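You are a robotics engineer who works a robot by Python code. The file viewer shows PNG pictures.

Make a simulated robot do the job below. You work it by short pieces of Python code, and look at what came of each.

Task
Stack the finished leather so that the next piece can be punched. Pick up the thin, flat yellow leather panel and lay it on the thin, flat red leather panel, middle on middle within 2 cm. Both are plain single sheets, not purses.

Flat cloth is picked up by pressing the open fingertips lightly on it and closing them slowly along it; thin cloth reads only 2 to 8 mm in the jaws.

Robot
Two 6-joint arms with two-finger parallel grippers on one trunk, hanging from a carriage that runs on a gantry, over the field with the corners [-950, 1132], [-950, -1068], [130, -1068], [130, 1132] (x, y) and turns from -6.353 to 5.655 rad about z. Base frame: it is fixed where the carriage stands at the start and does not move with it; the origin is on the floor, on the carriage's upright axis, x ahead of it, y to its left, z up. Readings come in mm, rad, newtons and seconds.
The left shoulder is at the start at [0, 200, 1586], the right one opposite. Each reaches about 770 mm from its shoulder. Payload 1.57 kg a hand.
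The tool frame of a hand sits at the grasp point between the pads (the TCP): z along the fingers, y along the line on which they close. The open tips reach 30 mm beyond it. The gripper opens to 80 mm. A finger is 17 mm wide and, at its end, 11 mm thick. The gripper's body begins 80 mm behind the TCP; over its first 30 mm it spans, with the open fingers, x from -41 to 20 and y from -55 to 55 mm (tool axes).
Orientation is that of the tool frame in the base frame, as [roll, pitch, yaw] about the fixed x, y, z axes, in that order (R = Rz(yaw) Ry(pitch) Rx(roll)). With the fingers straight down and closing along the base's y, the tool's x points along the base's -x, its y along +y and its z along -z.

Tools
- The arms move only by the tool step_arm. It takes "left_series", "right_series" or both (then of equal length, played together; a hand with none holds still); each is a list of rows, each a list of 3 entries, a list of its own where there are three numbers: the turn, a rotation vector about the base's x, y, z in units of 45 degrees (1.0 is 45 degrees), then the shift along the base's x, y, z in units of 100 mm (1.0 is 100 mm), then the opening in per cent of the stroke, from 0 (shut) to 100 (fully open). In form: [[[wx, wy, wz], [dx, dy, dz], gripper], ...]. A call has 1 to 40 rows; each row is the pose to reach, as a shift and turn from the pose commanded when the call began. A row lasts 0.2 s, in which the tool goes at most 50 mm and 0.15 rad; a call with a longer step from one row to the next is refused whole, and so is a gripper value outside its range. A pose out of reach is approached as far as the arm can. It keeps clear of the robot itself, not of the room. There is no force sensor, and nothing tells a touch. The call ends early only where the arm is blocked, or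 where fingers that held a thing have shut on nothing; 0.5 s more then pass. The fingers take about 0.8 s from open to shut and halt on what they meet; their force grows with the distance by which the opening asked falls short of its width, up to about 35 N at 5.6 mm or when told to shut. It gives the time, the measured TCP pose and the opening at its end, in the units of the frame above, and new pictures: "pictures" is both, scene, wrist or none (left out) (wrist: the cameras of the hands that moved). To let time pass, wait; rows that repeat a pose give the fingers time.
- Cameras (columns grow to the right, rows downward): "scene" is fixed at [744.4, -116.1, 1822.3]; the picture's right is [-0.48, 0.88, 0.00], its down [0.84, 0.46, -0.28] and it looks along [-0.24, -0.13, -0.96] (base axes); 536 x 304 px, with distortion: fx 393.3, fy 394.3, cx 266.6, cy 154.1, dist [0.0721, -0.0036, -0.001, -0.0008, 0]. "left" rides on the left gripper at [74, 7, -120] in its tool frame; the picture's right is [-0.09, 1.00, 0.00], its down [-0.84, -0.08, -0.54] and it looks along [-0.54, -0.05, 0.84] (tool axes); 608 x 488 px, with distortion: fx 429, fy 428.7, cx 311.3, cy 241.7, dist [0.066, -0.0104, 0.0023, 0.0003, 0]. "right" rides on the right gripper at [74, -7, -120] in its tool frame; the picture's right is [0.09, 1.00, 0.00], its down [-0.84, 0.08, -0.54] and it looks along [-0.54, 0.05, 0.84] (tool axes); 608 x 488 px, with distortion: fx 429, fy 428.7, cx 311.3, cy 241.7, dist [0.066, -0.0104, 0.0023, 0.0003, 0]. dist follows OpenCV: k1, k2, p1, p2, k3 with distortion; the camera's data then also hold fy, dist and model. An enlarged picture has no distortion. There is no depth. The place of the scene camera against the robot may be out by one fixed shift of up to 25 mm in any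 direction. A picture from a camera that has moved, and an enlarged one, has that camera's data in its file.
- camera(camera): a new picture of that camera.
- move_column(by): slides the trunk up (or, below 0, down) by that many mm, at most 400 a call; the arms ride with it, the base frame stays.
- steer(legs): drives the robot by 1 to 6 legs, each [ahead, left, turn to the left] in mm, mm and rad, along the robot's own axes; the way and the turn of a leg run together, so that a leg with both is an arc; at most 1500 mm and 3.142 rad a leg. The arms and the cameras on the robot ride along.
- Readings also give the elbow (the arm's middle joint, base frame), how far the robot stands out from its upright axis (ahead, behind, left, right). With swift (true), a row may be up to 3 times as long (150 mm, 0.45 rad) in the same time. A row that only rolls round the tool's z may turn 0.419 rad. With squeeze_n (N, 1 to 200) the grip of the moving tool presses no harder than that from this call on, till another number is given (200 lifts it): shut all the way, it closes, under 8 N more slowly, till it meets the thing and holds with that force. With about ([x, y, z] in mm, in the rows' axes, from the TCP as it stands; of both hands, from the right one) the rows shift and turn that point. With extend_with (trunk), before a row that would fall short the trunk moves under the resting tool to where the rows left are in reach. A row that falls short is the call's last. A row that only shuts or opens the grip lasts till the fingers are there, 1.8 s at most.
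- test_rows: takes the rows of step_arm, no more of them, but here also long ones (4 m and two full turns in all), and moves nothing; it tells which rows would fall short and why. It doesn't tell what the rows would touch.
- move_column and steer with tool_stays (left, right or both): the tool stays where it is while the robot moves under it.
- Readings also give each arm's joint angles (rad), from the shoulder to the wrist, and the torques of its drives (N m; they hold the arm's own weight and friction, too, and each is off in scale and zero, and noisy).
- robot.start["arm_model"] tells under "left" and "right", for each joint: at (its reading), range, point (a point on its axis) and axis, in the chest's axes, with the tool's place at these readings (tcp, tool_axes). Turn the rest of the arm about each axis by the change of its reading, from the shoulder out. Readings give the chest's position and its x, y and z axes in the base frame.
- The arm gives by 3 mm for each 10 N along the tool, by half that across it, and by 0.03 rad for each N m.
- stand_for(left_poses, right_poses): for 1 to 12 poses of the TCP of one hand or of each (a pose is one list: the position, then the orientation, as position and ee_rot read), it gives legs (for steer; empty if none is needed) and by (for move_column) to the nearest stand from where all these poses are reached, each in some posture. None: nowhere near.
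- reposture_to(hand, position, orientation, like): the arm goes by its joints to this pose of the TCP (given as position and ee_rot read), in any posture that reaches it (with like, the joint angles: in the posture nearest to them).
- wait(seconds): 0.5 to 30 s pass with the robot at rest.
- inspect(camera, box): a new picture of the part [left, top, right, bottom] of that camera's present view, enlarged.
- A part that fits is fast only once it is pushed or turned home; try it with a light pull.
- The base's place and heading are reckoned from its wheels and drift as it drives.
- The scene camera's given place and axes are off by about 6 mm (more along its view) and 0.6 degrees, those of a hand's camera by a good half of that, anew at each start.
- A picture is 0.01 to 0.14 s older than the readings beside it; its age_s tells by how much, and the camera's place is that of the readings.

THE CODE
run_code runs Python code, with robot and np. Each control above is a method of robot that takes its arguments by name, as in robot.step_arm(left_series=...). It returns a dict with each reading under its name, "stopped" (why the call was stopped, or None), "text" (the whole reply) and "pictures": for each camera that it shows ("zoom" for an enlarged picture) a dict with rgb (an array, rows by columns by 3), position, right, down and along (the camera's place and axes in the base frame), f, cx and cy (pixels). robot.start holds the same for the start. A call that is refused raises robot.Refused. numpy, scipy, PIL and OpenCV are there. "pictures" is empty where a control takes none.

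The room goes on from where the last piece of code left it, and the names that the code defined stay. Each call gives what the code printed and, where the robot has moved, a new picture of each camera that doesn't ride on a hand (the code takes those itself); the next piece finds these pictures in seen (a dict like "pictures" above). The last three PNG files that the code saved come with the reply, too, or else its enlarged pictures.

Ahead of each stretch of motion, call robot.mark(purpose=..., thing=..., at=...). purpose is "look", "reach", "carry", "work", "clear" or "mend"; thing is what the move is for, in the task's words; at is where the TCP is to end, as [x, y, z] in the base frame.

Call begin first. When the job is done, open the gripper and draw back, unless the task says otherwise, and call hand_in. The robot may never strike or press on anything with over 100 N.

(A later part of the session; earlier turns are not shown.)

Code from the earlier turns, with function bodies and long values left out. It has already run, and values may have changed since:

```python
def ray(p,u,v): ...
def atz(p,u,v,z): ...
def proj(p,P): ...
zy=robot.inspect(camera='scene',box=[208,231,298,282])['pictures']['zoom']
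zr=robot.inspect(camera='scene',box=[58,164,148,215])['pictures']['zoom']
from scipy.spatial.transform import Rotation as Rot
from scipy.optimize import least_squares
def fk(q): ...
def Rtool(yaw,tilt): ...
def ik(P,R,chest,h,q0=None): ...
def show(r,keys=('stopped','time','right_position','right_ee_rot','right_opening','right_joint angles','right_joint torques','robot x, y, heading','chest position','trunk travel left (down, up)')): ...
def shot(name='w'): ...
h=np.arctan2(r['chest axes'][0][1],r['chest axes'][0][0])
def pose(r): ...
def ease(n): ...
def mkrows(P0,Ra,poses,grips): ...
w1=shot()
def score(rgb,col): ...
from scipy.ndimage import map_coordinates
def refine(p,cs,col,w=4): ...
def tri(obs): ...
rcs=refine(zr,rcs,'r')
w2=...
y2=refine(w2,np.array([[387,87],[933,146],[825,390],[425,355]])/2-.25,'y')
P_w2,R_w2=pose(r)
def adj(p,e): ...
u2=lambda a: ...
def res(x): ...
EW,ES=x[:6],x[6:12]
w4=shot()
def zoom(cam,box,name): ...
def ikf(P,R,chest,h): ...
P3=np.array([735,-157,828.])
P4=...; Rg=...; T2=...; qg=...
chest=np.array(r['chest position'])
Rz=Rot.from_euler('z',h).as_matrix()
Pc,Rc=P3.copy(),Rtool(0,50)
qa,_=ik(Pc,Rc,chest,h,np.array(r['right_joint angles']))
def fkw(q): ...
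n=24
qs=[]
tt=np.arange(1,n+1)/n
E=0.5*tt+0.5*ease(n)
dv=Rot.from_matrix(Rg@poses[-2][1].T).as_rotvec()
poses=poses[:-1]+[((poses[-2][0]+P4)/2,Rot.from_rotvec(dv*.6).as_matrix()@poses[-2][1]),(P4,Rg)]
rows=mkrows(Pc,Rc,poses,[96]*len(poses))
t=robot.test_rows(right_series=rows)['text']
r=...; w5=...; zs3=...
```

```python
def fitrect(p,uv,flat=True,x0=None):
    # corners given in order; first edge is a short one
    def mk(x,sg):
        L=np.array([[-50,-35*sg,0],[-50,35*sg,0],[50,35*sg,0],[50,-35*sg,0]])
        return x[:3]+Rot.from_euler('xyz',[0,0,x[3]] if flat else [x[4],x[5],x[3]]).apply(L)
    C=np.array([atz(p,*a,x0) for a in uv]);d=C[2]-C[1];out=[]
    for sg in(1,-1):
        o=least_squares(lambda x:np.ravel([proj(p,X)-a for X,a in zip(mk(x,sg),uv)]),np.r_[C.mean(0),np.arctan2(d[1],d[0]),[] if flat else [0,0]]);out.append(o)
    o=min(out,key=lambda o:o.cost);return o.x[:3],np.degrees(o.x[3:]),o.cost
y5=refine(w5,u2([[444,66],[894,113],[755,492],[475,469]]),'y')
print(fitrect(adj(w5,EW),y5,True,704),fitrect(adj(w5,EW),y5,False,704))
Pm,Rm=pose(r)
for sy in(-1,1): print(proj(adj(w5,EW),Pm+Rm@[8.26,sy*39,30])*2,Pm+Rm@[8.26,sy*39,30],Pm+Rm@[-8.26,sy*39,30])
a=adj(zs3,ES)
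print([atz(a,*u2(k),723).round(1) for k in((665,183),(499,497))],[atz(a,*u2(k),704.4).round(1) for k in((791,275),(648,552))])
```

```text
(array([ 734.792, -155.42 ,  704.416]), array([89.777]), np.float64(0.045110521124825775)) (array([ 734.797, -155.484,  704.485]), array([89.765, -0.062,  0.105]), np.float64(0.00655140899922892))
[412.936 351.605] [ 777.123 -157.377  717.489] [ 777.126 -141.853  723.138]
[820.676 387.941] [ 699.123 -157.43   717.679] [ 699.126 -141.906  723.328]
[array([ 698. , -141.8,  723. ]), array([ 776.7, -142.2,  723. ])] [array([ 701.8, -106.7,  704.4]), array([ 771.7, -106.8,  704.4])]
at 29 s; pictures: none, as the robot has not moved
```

```python
def camR(p): return Rot.from_matrix(np.c_[p['right'],p['down'],p['along']]).as_matrix()
a2=adj(w2,EW);Tp=camR(a2).T@(P_w2-a2['position']);TR=camR(a2).T@R_w2
def tcp_of(p):
    a=adj(p,EW);return a['position']+camR(a)@Tp,camR(a)@TR
y4m=u2([[402,444],[346,171],[991,238],[851,485]])
for nm,p,uv in(('w2',w2,np.roll(y2,1,0)),('w4 touch',w4,y4m),('w5',w5,y5)):
    c,ang,cost=fitrect(adj(p,EW),uv,True,704);P,R=tcp_of(p)
    print(nm,c,ang,round(cost,2),P,[P+R@[8.26,sy*35,30]-c for sy in(-1,1)])
```

```text
w2 [ 736.154 -157.322  704.172] [89.859] 0.18 [ 728.5 -158.9  769.4] [array([ -3.533, -36.459,  34.251]), array([-3.812, 33.54 , 34.483])]
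w4 touch [ 737.294 -155.123  704.162] [89.956] 0.33 [ 736.283 -157.48   736.175] [array([  3.41 , -37.461,   1.33 ]), array([ 3.193, 32.538,  1.063])]
w5 [ 734.792 -155.42   704.416] [89.777] 0.05 [ 735.635 -159.331  748.707] [array([35.782, -1.44 , 13.205]), array([-34.218,  -1.387,  13.345])]
at 29 s; pictures: none, as the robot has not moved
```

```python
robot.mark(purpose='reach',thing='yellow leather panel',at=[735.5,-159,734])
d=np.array([-1.0,0.3,-14.8])
r=robot.step_arm(right_series=[[[0,0,0],(d*e/100).tolist(),96] for e in ease(5)]);show(r)
w6=shot();zs4=zoom('scene',[208,231,298,282],'zs')
```

```text
stopped : None
time : 30.5
right_position : [737.9, -159.4, 735.8]
right_ee_rot : [-3.14, 0.348, -1.57]
right_opening : 76.1
right_joint angles : [0.983, 0.66, 0.0, 0.813, -2.801, 1.374, 1.822]
right_joint torques : [-0.04, 9.57, 0.03, 2.99, -0.19, -0.71, 0.07]
robot x, y, heading : [119.7, -313.5, 1.288]
chest position : [121.1, -313.3, 1223.2]
trunk travel left (down, up) : [-222.0, 414.0]
at 31 s; pictures: scene, w.png, zs.png
```

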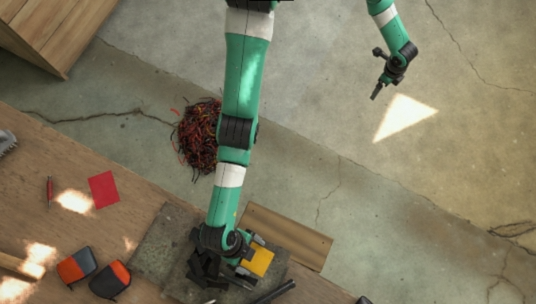

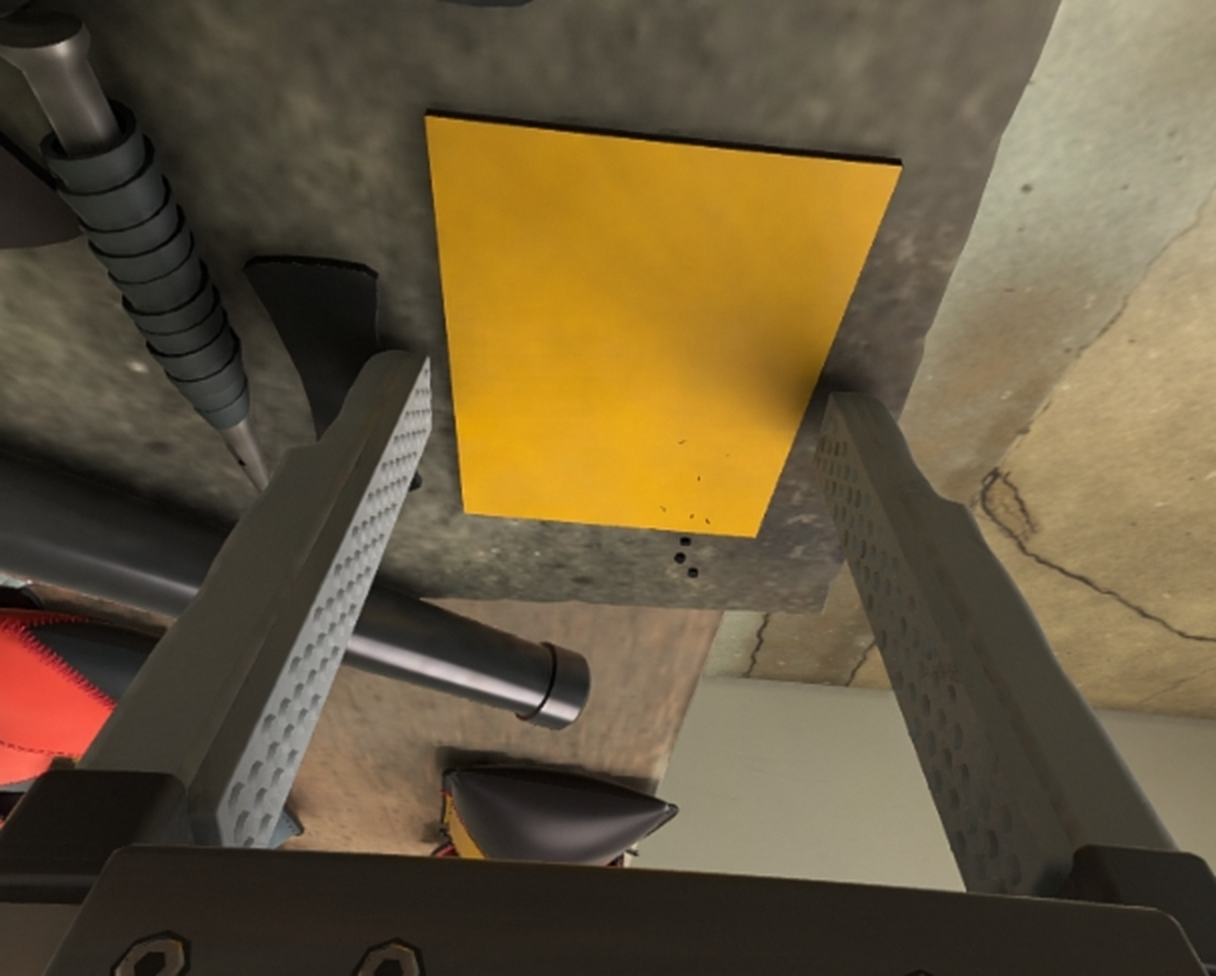

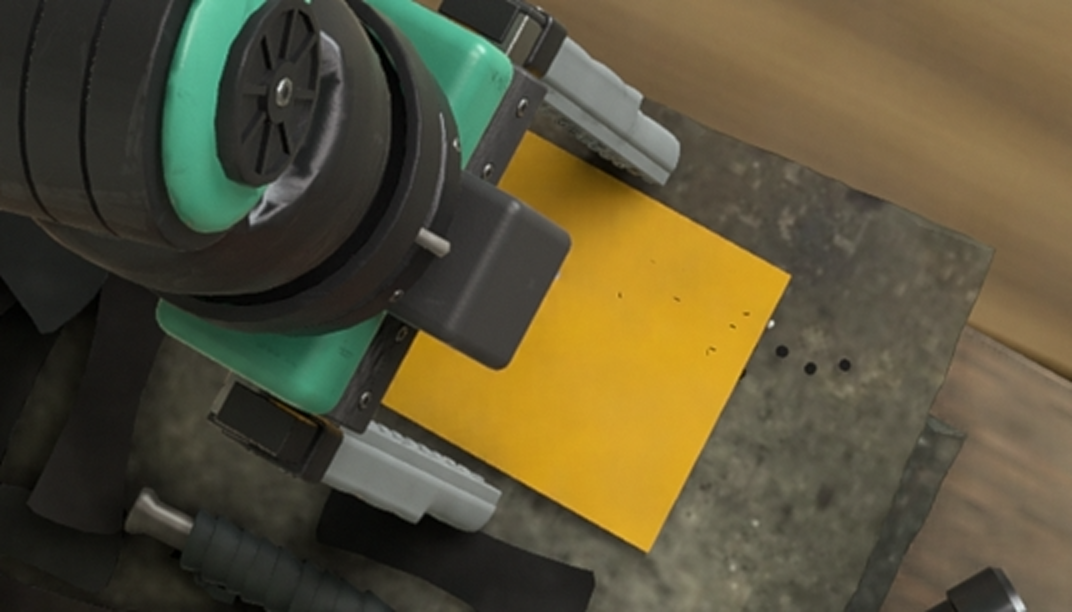

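```python
y6=refine(w6,u2([[425,115],[902,165],[756,537],[464,513]]),'y')
c,ang,cost=fitrect(adj(w6,EW),y6,False,704);P,R=tcp_of(w6)
print(c,ang,round(cost,2),P,[P+R@[8.26,sy*38,30]-c for sy in(-1,1)])
za=zoom('right',[165,140,265,220],'za');zb_=zoom('right',[365,160,465,240],'zb')
```

```text
[ 737.246 -155.012  705.911] [89.69  -0.075  0.118] 0.01 [ 737.126 -159.521  737.194] [array([37.984, -2.051,  0.392]), array([-38.015,  -1.9  ,   0.149])]
at 31 s; pictures: za.png, zb.png
```

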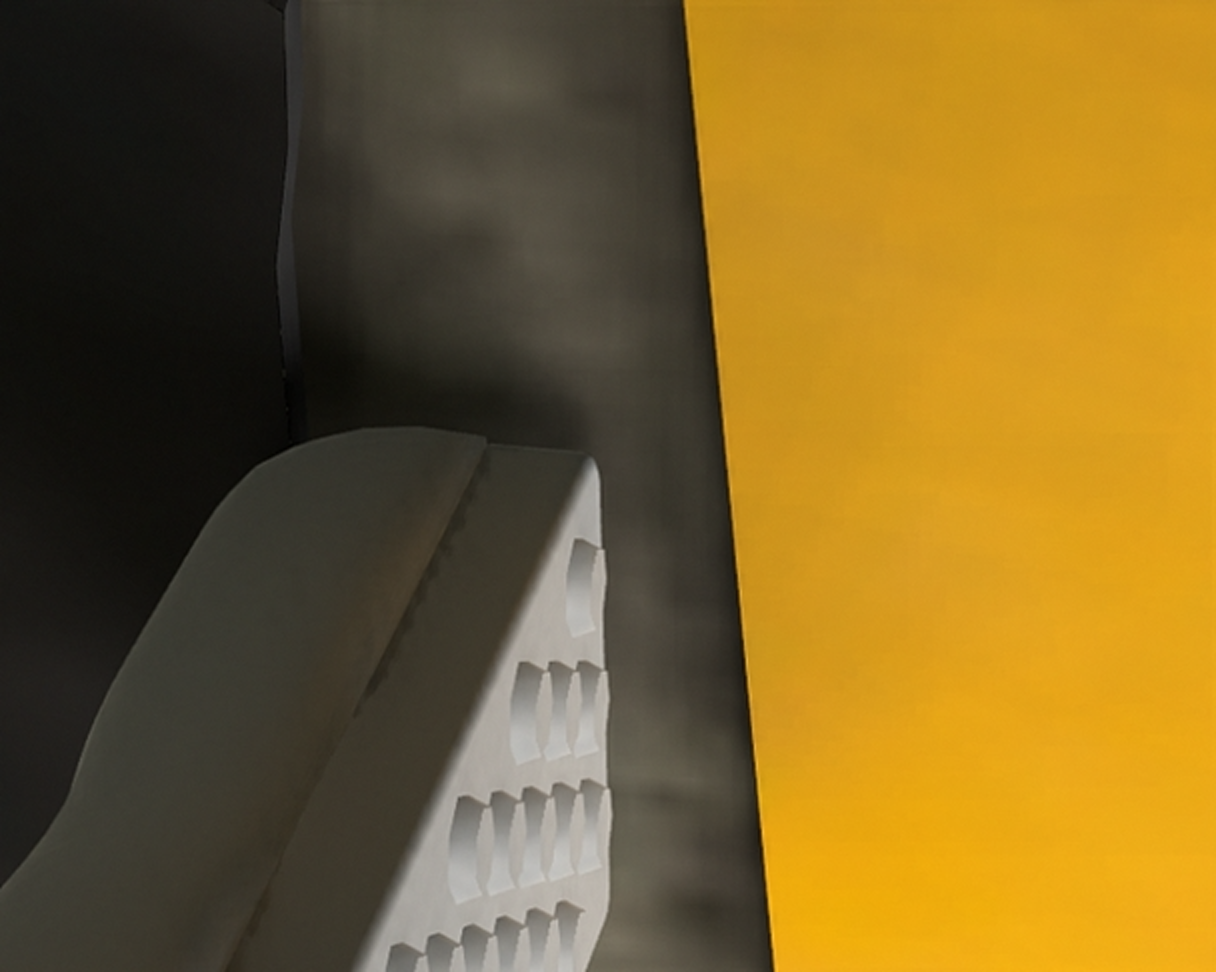

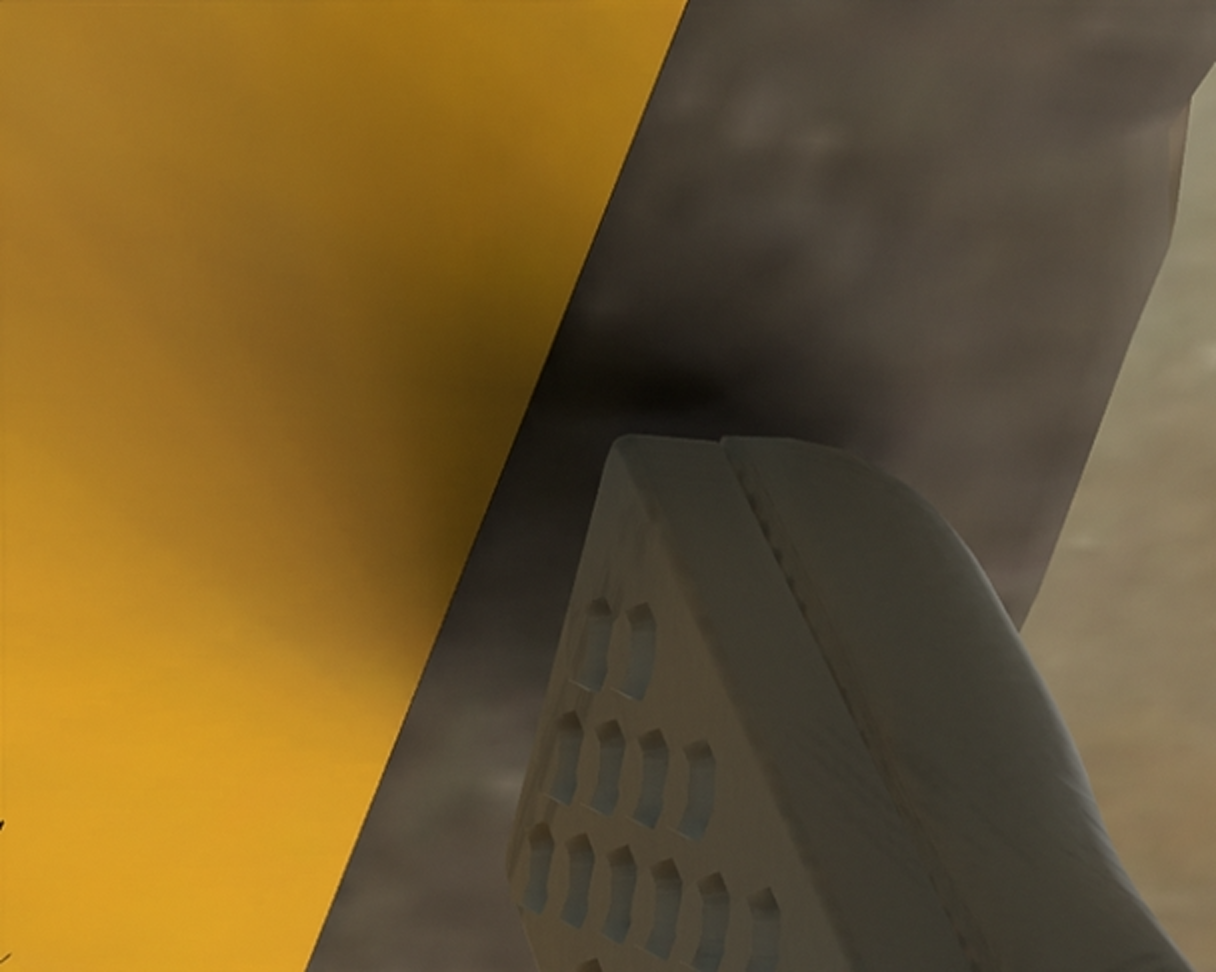

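```python
robot.mark(purpose='work',thing='yellow leather panel',at=[737,-159,735.5])
r=robot.step_arm(right_series=[[[0,0,0],[0,0,0],0]],squeeze_n=7);show(r)
w7=shot();za=zoom('right',[165,140,265,220],'za');zb_=zoom('right',[365,160,465,240],'zb')
```

```text
stopped : None
time : 32.2
right_position : [738.5, -159.7, 736.6]
right_ee_rot : [-3.133, 0.353, -1.569]
right_opening : 69.6
right_joint angles : [0.984, 0.663, 0.0, 0.803, -2.8, 1.363, 1.817]
right_joint torques : [-0.24, 8.08, 0.02, 1.61, 0.05, 0.49, 0.03]
robot x, y, heading : [119.8, -313.5, 1.288]
chest position : [122.2, -312.9, 1222.9]
trunk travel left (down, up) : [-222.0, 414.0]
at 33 s; pictures: scene, w.png, za.png, zb.png
```

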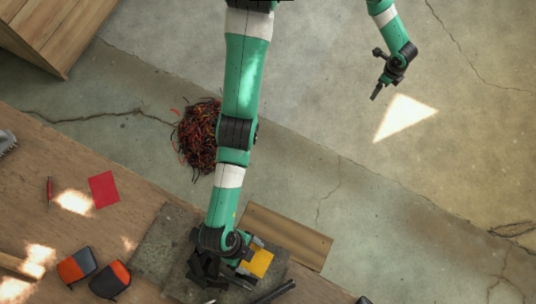

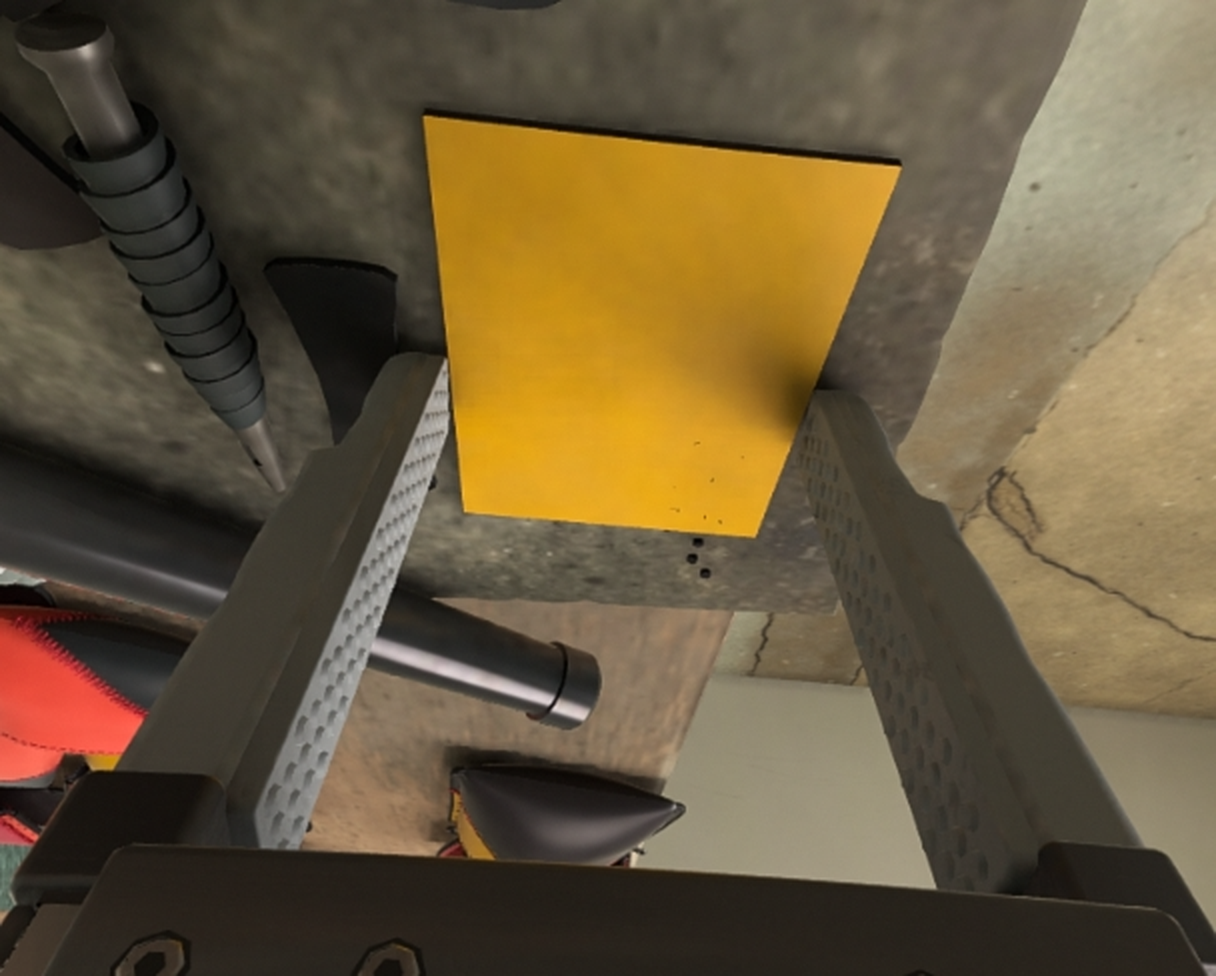

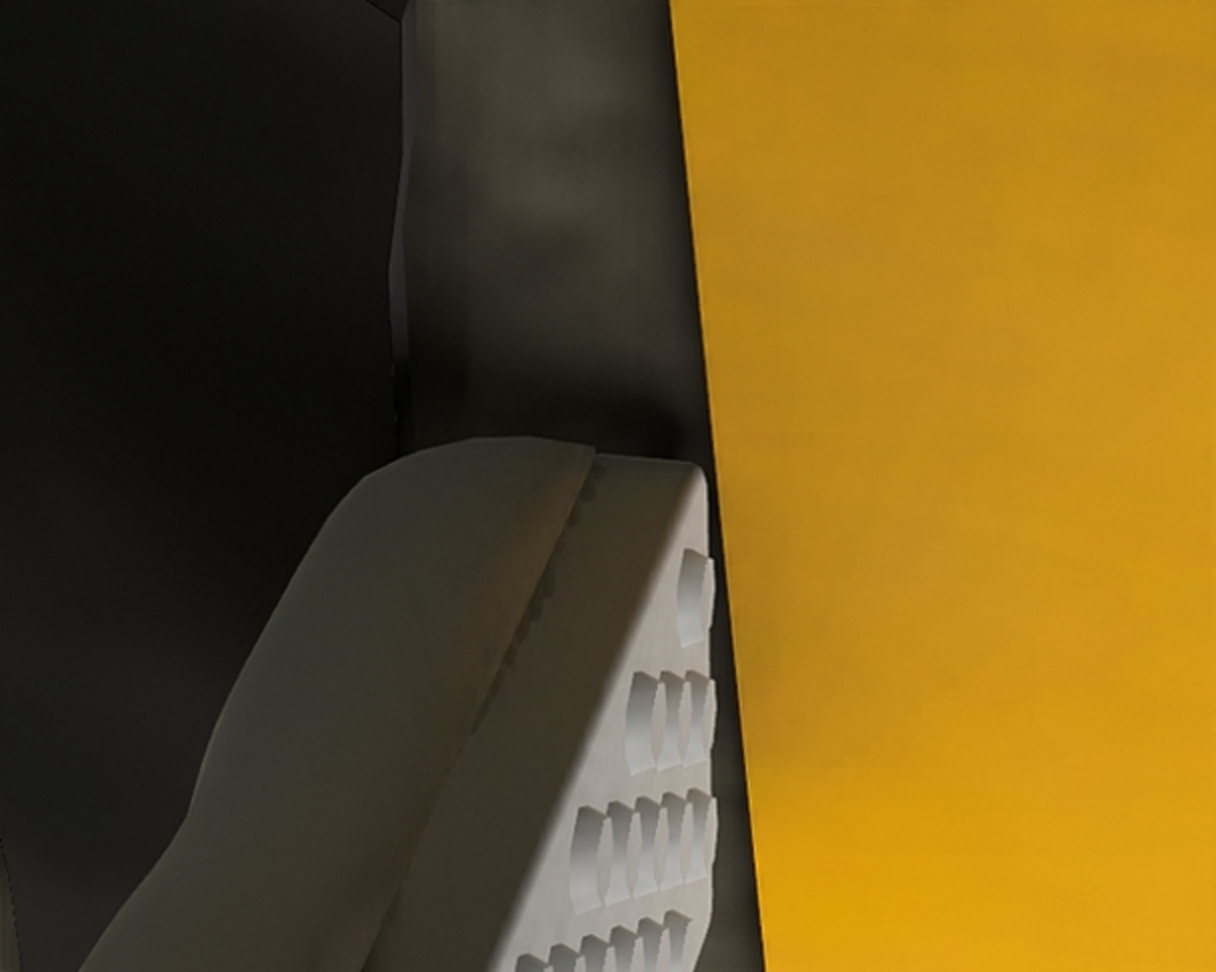

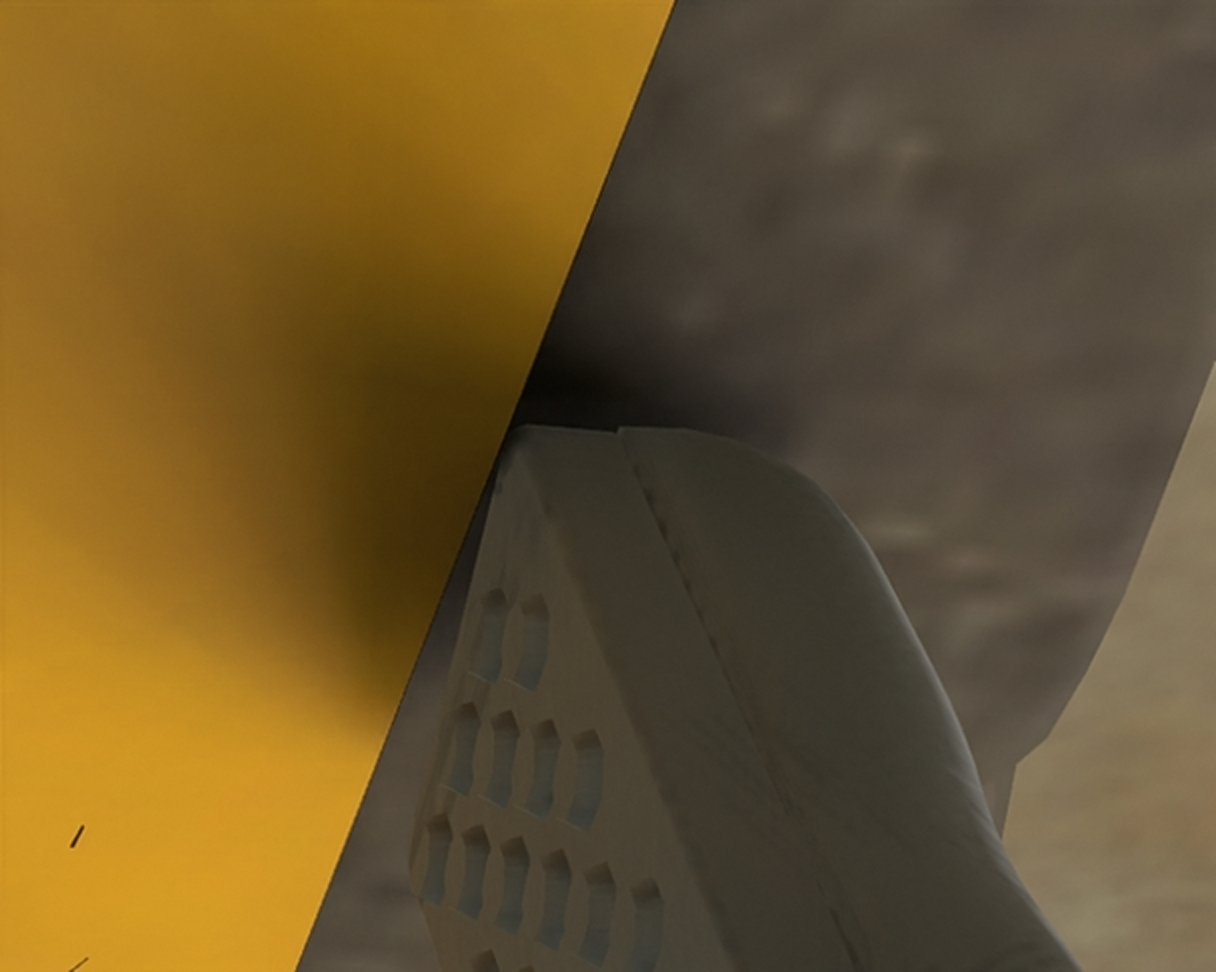

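```python
robot.mark(purpose='carry',thing='yellow leather panel',at=[737,-159,750])
d=np.array([0,0,16.])
r=robot.step_arm(right_series=[[[0,0,0],(d*e/100).tolist(),0] for e in ease(6)]);show(r)
w8=shot()
y8=refine(w8,y6,'y')
c,ang,cost=fitrect(adj(w8,EW),y8,False,720);P,R=tcp_of(w8)
print(c,ang,round(cost,2),P,[P+R@[8.26,sy*35,30]-c for sy in(-1,1)])
```

```text
stopped : None
time : 34.6
right_position : [737.1, -160.2, 749.7]
right_ee_rot : [3.141, 0.349, -1.572]
right_opening : 69.6
right_joint angles : [0.983, 0.644, 0.0, 0.901, -2.806, 1.443, 1.848]
right_joint torques : [0.19, 10.98, -0.02, 4.06, 0.36, -0.01, -0.02]
robot x, y, heading : [119.7, -313.5, 1.288]
chest position : [121.5, -312.6, 1223.0]
trunk travel left (down, up) : [-222.0, 414.0]
[ 734.6   -155.662  719.42 ] [89.809  0.187  0.469] 0.03 [ 734.365 -159.934  750.541] [array([34.824, -1.871,  0.164]), array([-35.176,  -1.755,   0.04 ])]
at 35 s; pictures: scene, w.png
```

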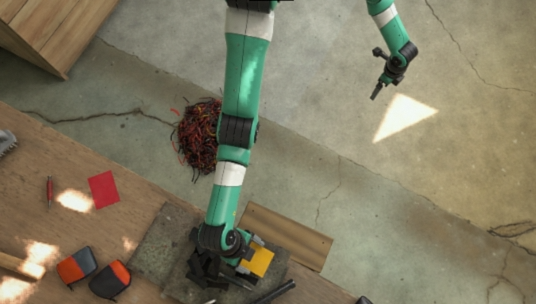

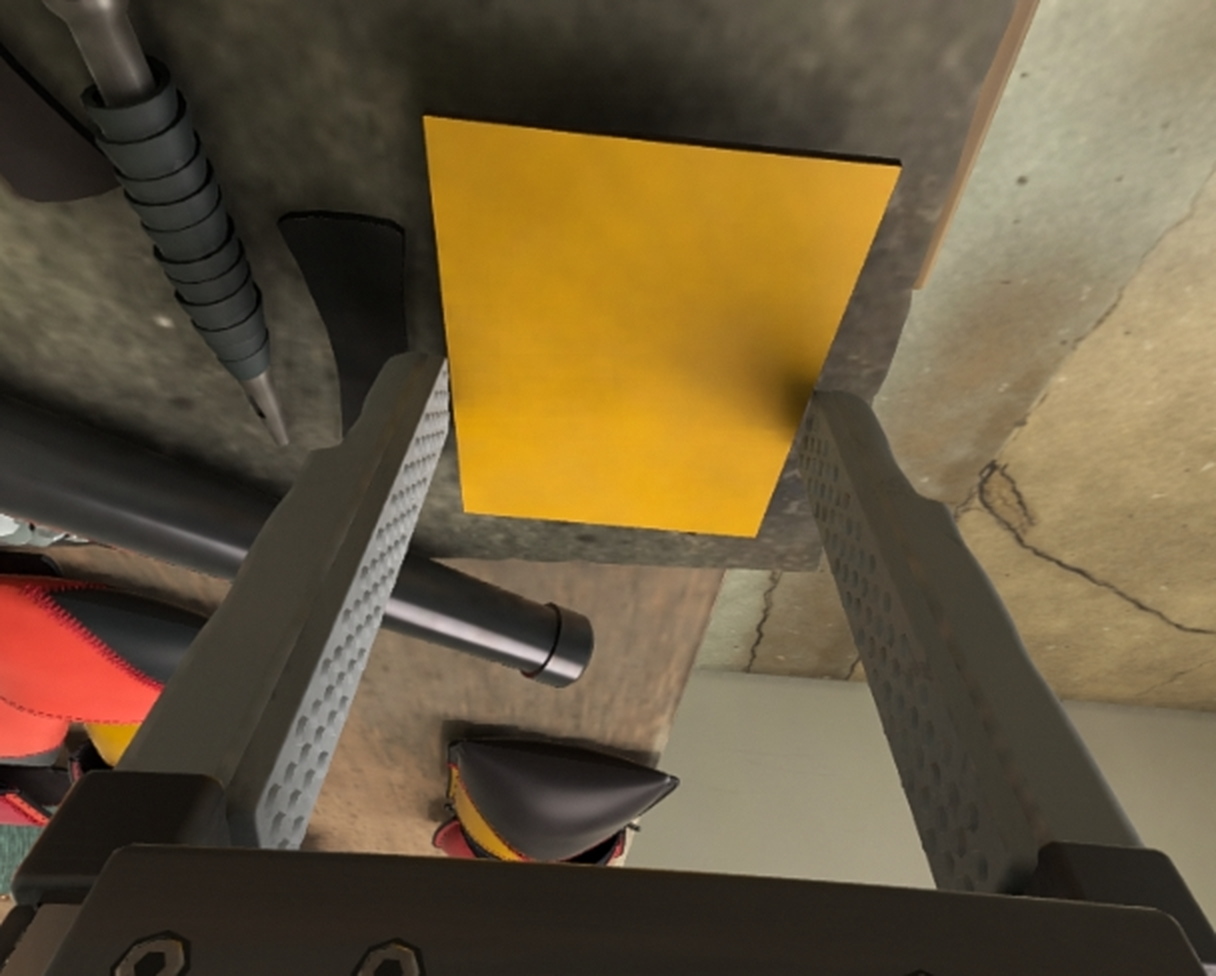

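```python
chest=np.array(r['chest position'])
Pc=np.array([735.5,-158.7,751.2]);Rc=Rg
RED=np.array([773.8,-633.5,681.]);dy=-190;dx=-3
u=np.array([np.cos(np.radians(50.2)),np.sin(np.radians(50.2)),0])
Pf=RED-4.3*u+[0,0,34];Rf=Rtool(50.2,T2)
P5=np.array([Pf[0]-dx,Pf[1]-dy,760.])
print(Pf,ikf(Pf,Rf,chest+[dx,dy,0],h),ikf(P5,Rf,chest,h))
print('scrap top',tri([(w1,u2((416,140))),(w2,u2((120,262)))]),tri([(adj(w1,EW),u2((405,181))),(adj(zy,ES),u2((47,142)))]))
n=18;tt=np.arange(1,n+1)/n
ss=lambda t:(1-np.cos(np.pi*np.clip(t,0,1)))/2
poses=[]
for t in tt:
    e=ss((t-.1)/.9);P=Pc+(P5-Pc)*e;P[2]=Pc[2]+(788-Pc[2])*ss(t/.3)+(760-788)*ss((t-.68)/.32)
    poses.append((P,Rtool(90+(50.2-90)*e,T2)))
q=np.array(r['right_joint angles'])
for P,R in poses:
    q,e=ik(P,R,chest,h,q);print(P.round(),q,round(e,1))
rows=mkrows(Pc,Rc,poses,[0]*n);print(robot.test_rows(right_series=rows)['text'])
```

```text
[ 771.048 -636.804  715.   ] [array([ 1.606,  0.643,  0.   ,  0.751, -2.803,  1.279,  1.865])] [array([ 1.606,  0.594,  0.   ,  1.037, -2.817,  1.503,  1.943])]
scrap top (array([ 744.288, -263.499,  715.697]), [1.2, 1.2]) (array([ 757.205, -272.237,  716.439]), [0.5, 0.5])
[ 736. -159.  754.] [ 0.98   0.642  0.     0.924 -2.807  1.463  1.857] 0.0
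[ 736. -159.  762.] [ 0.98   0.636  0.     0.969 -2.809  1.5    1.87 ] 0.0
[ 736. -163.  773.] [ 0.988  0.626  0.     1.032 -2.81   1.55   1.888] 0.0
[ 737. -172.  782.] [ 1.007  0.611  0.     1.099 -2.81   1.599  1.908] 0.0
[ 739. -186.  788.] [ 1.037  0.593  0.     1.154 -2.81   1.633  1.923] 0.0
[ 742. -204.  788.] [ 1.078  0.573  0.     1.194 -2.81   1.649  1.933] 0.0
[ 744. -226.  788.] [ 1.127  0.553  0.     1.23  -2.81   1.663  1.942] 0.0
[ 748. -251.  788.] [ 1.183  0.536  0.     1.26  -2.81   1.674  1.95 ] 0.0
[ 751. -278.  788.] [ 1.244  0.524  0.     1.281 -2.81   1.682  1.957] 0.0
[ 755. -306.  788.] [ 1.306  0.519  0.     1.29  -2.81   1.684  1.962] 0.0
[ 759. -333.  788.] [ 1.368  0.52   0.     1.288 -2.811  1.682  1.966] 0.0
[ 762. -360.  788.] [ 1.427  0.527  0.     1.276 -2.812  1.675  1.97 ] 0.0
[ 766. -384.  787.] [ 1.479  0.538  0.     1.251 -2.813  1.66   1.971] 0.0
[ 769. -406.  782.] [ 1.524  0.552  0.     1.207 -2.815  1.629  1.967] 0.0
[ 771. -423.  775.] [ 1.56   0.566  0.     1.151 -2.816  1.588  1.96 ] 0.0
[ 773. -436.  768.] [ 1.586  0.58   0.     1.095 -2.817  1.546  1.952] 0.0
[ 774. -444.  762.] [ 1.601  0.59   0.     1.053 -2.817  1.515  1.945] 0.0
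[ 774. -447.  760.] [ 1.606  0.594  0.     1.037 -2.817  1.503  1.943] 0.0
every row is in reach
at 35 s; pictures: scene
```

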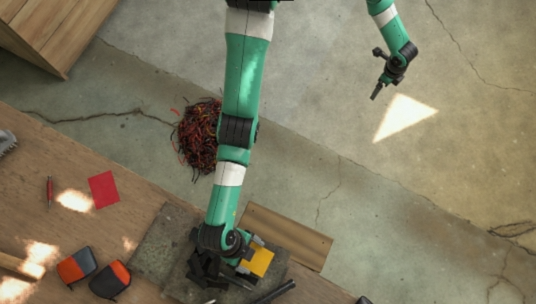

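```python
robot.mark(purpose='carry',thing='yellow leather panel',at=[float(Pf[0]),float(Pf[1]),760])
r=robot.step_arm(right_series=rows);show(r)
if r['stopped'] is None and r['right_opening']>66:
    v=Rot.from_euler('z',-h).apply([dx,dy,0])
    r=robot.steer(legs=[[float(v[0]),float(v[1]),0]]);show(r)
w9=shot();zs5=zoom('scene',[58,164,148,215],'zs')
```

```text
stopped : None
time : 39.1
right_position : [774.8, -445.5, 758.2]
right_ee_rot : [-3.139, 0.349, -2.264]
right_opening : 69.6
right_joint angles : [1.606, 0.597, 0.0, 1.025, -2.817, 1.491, 1.939]
right_joint torques : [-0.5, 10.77, 0.05, 4.0, 0.24, -0.06, 0.02]
robot x, y, heading : [119.7, -313.5, 1.288]
chest position : [121.5, -312.4, 1223.0]
trunk travel left (down, up) : [-222.0, 414.0]
stopped : None
time : 40.9
right_position : [770.6, -640.6, 757.4]
right_ee_rot : [-3.139, 0.349, -2.265]
right_opening : 69.6
right_joint angles : [1.604, 0.595, 0.0, 1.028, -2.817, 1.492, 1.939]
right_joint torques : [-0.13, 11.08, 0.04, 3.83, 0.37, -0.12, -0.05]
robot x, y, heading : [117.0, -504.4, 1.283]
chest position : [118.3, -503.7, 1222.1]
trunk travel left (down, up) : [-222.0, 414.0]
at 41 s; pictures: scene, w.png, zs.png
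```

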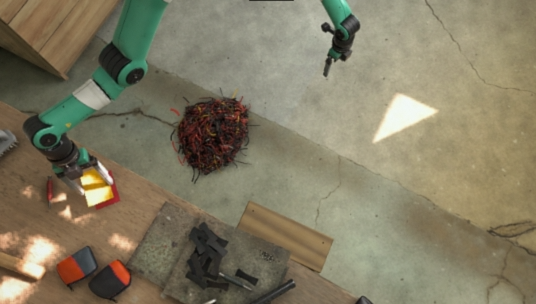

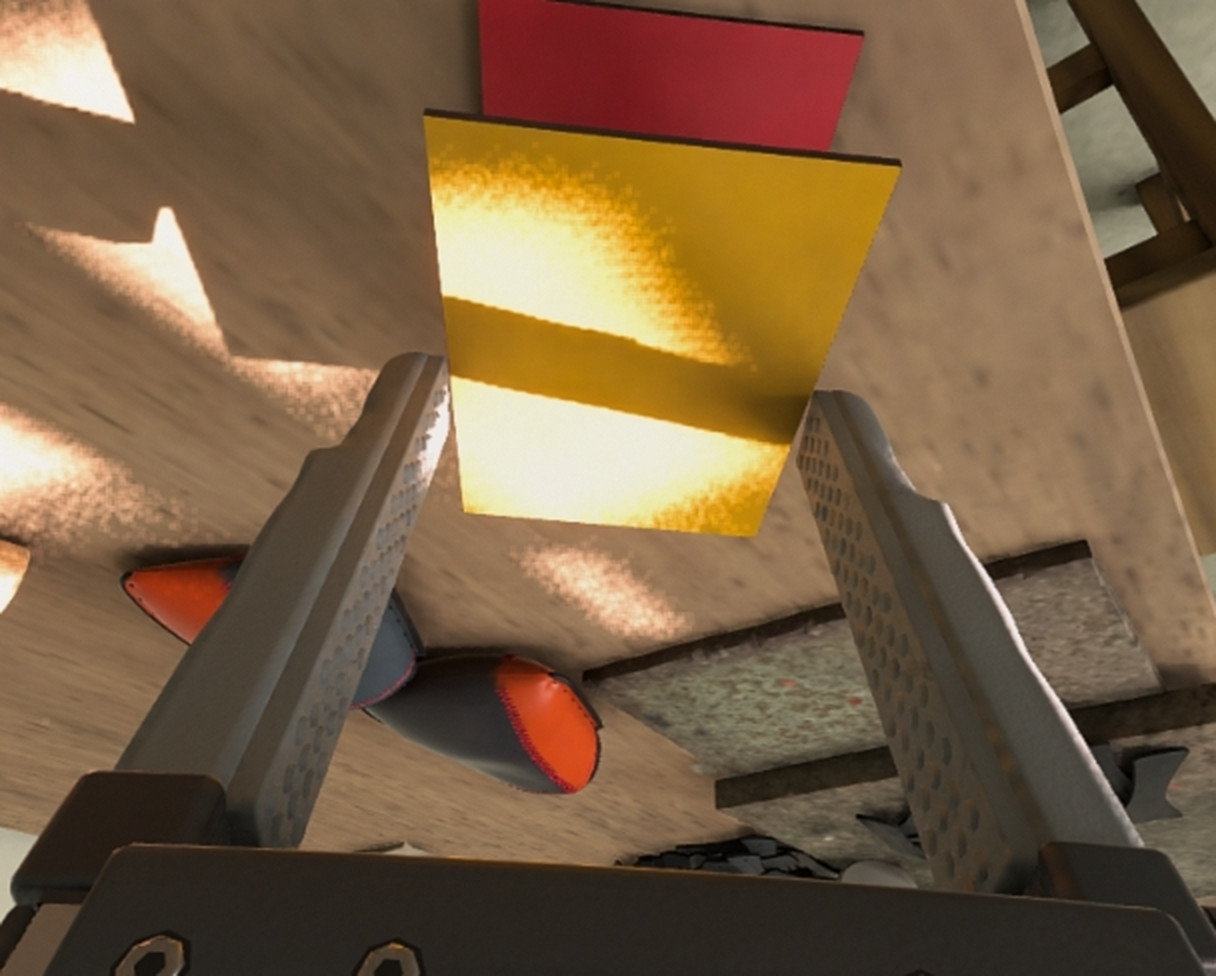

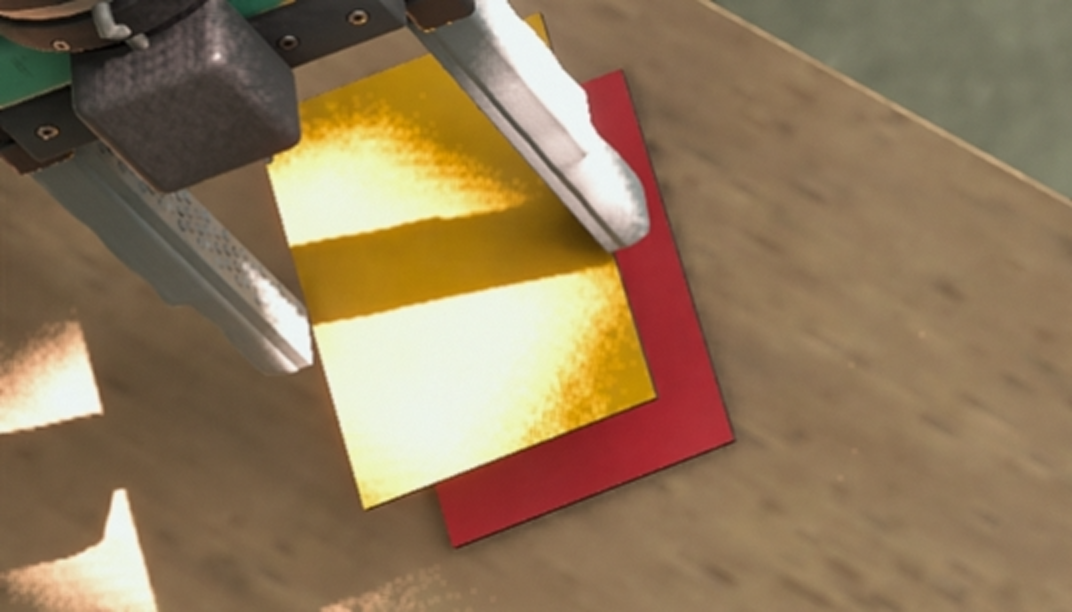

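```python
a9=adj(w9,EW)
cy_,ang,cost=fitrect(a9,y8,False,726);print('yellow',cy_,ang)
S=score(w9['rgb'],'r')
def edge(a,b):
    a,b=u2(a),u2(b);d=(b-a)/np.linalg.norm(b-a);nn=np.array([-d[1],d[0]]);pts=[]
    for t in np.linspace(.1,.9,15):
        c=a+(b-a)*t;s_=np.linspace(-4,4,41);Q=c+s_[:,None]*nn
        g=np.abs(np.gradient(map_coordinates(S,[Q[:,1],Q[:,0]],order=1,mode='nearest')))**3;pts.append(c+nn*(g@s_)/g.sum())
    return pts
eL,eR,eT=edge((479,5),(484,108)),edge((862,38),(832,148)),edge((640,12),(862,37))
def f(x):
    u=np.array([np.cos(x[3]),np.sin(x[3]),0]);v=np.array([-u[1],u[0],0]);g=lambda k:atz(a9,*k,x[2])-x[:3]
    return np.r_[[g(k)@v+35 for k in eL],[g(k)@v-35 for k in eR],[g(k)@u+50 for k in eT]]
o=least_squares(f,[*RED,.87]);print('red',o.x[:3],np.degrees(o.x[3]),np.abs(o.fun).max(),'delta',o.x[:3]-cy_)
a=adj(zs5,ES);ys=fitrect(a,u2([[255,121],[541,12],[656,397],[365,509]]),True,726);rs=fitrect(adj(zr,ES),rcs,True,681);print(ys,rs)
print('scene delta',np.mean([atz(adj(zr,ES),*k,o.x[2]) for k in rcs],0)-np.mean([atz(a,*k,cy_[2]) for k in u2([[541,12],[365,509]])],0))
```

```text
yellow [ 772.959 -636.185  726.337] [49.887  0.029  0.546]
red [ 773.937 -632.937  680.406] 49.93523273903112 0.07566183703853824 delta [  0.978   3.248 -45.931]
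(array([ 772.583, -637.929,  723.699]), array([50.168]), np.float64(0.306465712887786)) (array([ 773.806, -633.427,  681.114]), array([50.049]), np.float64(0.01717975995250035))
scene delta [  1.434   2.951 -45.931]
at 41 s; pictures: none, as the robot has not moved
```

```python
d=np.array([1.1,3.1,-43.9]);n=9
rows=[[[0,0,0],(d*np.array([min(1,e*1.5),min(1,e*1.5),e])/100).tolist(),0] for e in ease(n)]
t=robot.test_rows(right_series=rows)['text'];print(t)
if t.startswith('every'):
    robot.mark(purpose='carry',thing='yellow leather panel',at=(pose(r)[0]+d).tolist())
    r=robot.step_arm(right_series=rows);show(r)
w10=shot();zs6=zoom('scene',[58,164,148,215],'zs');za=zoom('right',[195,20,475,120],'za')
```

```text
every row is in reach
stopped : None
time : 43.2
right_position : [771.4, -635.6, 713.0]
right_ee_rot : [-3.139, 0.349, -2.265]
right_opening : 69.6
right_joint angles : [1.595, 0.642, 0.0, 0.75, -2.803, 1.271, 1.873]
right_joint torques : [0.06, 10.76, 0.0, 3.86, 0.26, -0.02, 0.02]
robot x, y, heading : [118.3, -504.5, 1.282]
chest position : [118.3, -503.9, 1222.1]
trunk travel left (down, up) : [-222.0, 414.0]
at 43 s; pictures: scene, w.png, zs.png, za.png
```

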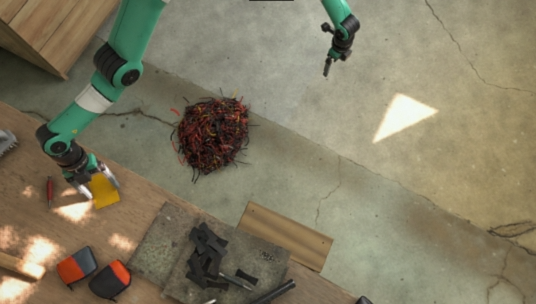

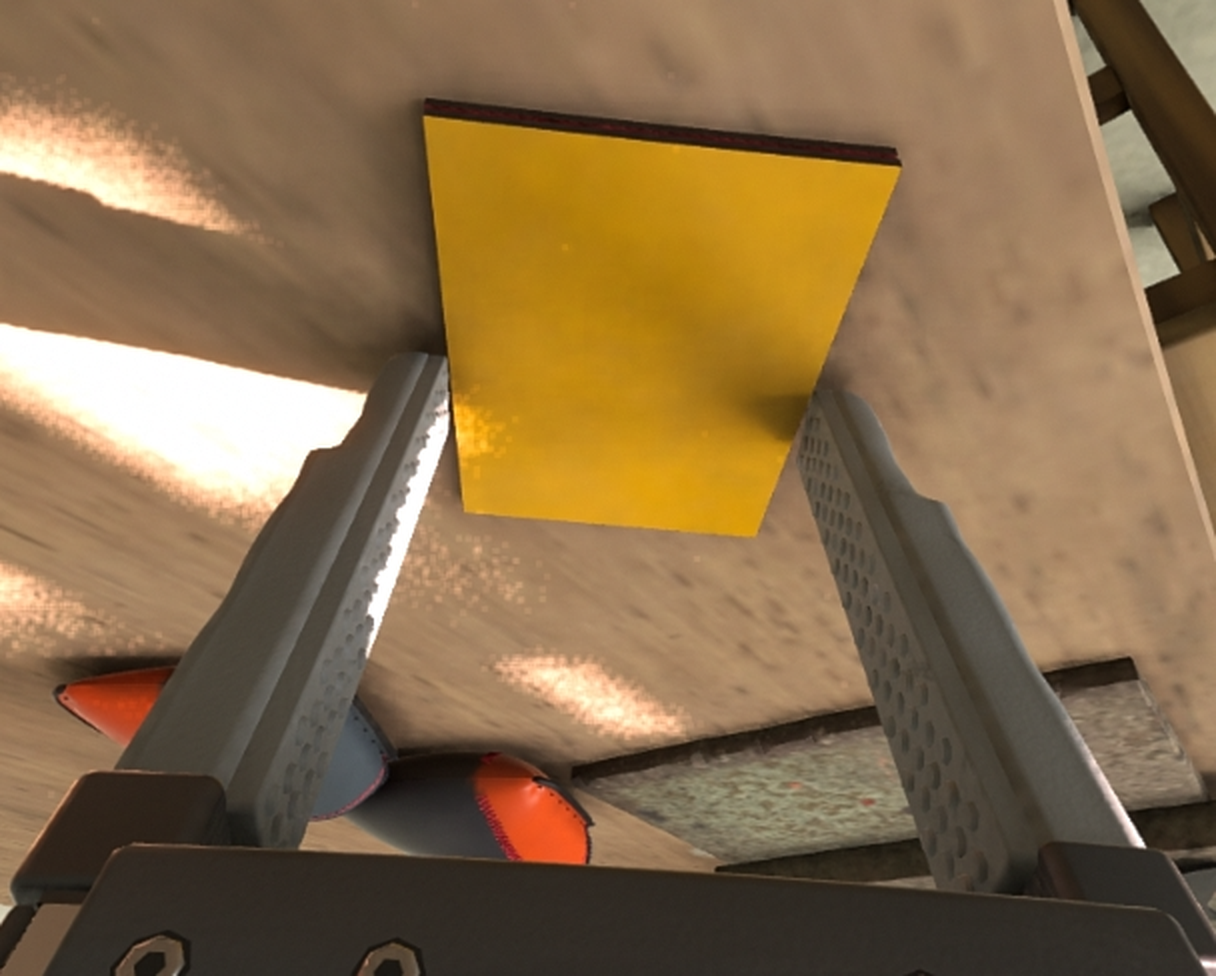

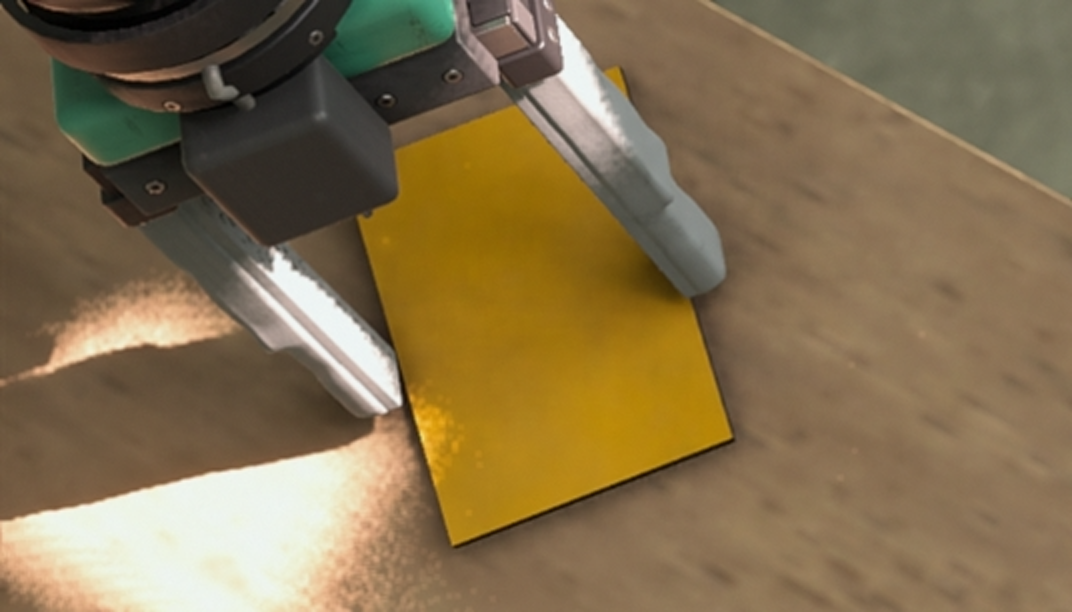

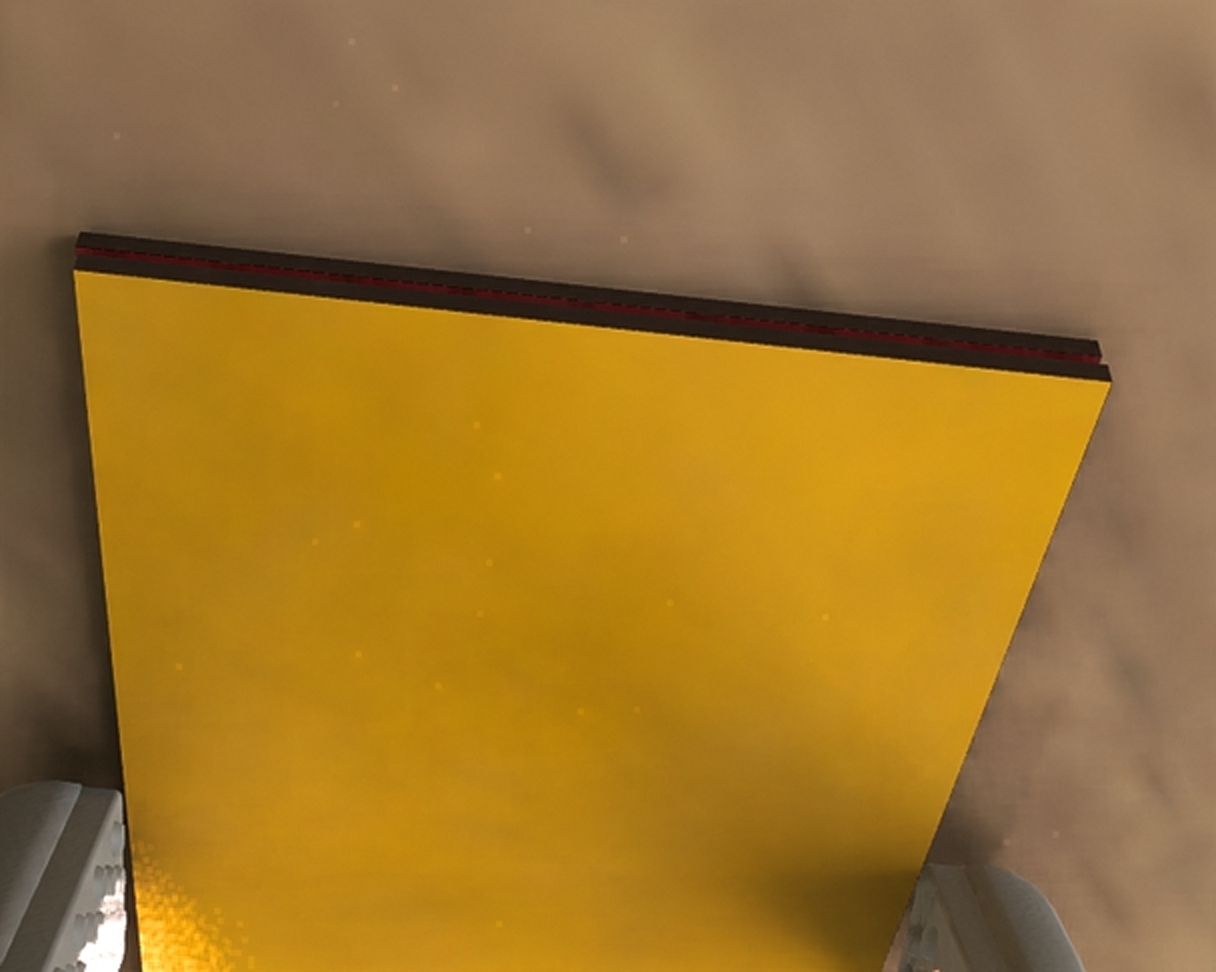

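```python
d=np.array([-35,-35,120.]);n=8
rows=[[[0,0,0],[0,0,0],100]]+[[[0,0,0],(d*np.array([e**1.5,e**1.5,e])/100).tolist(),100] for e in ease(n)]
t=robot.test_rows(right_series=rows)['text'];print(t)
if t.startswith('every'):
    robot.mark(purpose='clear',thing='yellow leather panel',at=(pose(r)[0]+d).tolist())
    r=robot.step_arm(right_series=rows);show(r)
zs7=zoom('scene',[58,164,148,215],'zs');zs8=zoom('scene',[180,244,390,304],'zb')
yf=refine(zs7,rcs,'y')
print(np.mean([atz(adj(zs7,ES),*k,682.5) for k in yf],0),np.mean([atz(adj(zr,ES),*k,680.5) for k in rcs],0))
```

```text
every row is in reach
stopped : None
time : 45.7
right_position : [736.6, -672.3, 834.6]
right_ee_rot : [-3.139, 0.349, -2.265]
right_opening : 79.9
right_joint angles : [1.705, 0.543, 0.0, 1.445, -2.791, 1.869, 1.967]
right_joint torques : [0.24, 10.86, 0.01, 3.92, 0.37, -0.05, -0.05]
robot x, y, heading : [118.3, -504.5, 1.282]
chest position : [118.2, -504.0, 1222.1]
trunk travel left (down, up) : [-222.0, 414.0]
[ 773.369 -633.522  682.5  ] [ 773.825 -633.659  680.5  ]
at 46 s; pictures: scene, zs.png, zb.png
```

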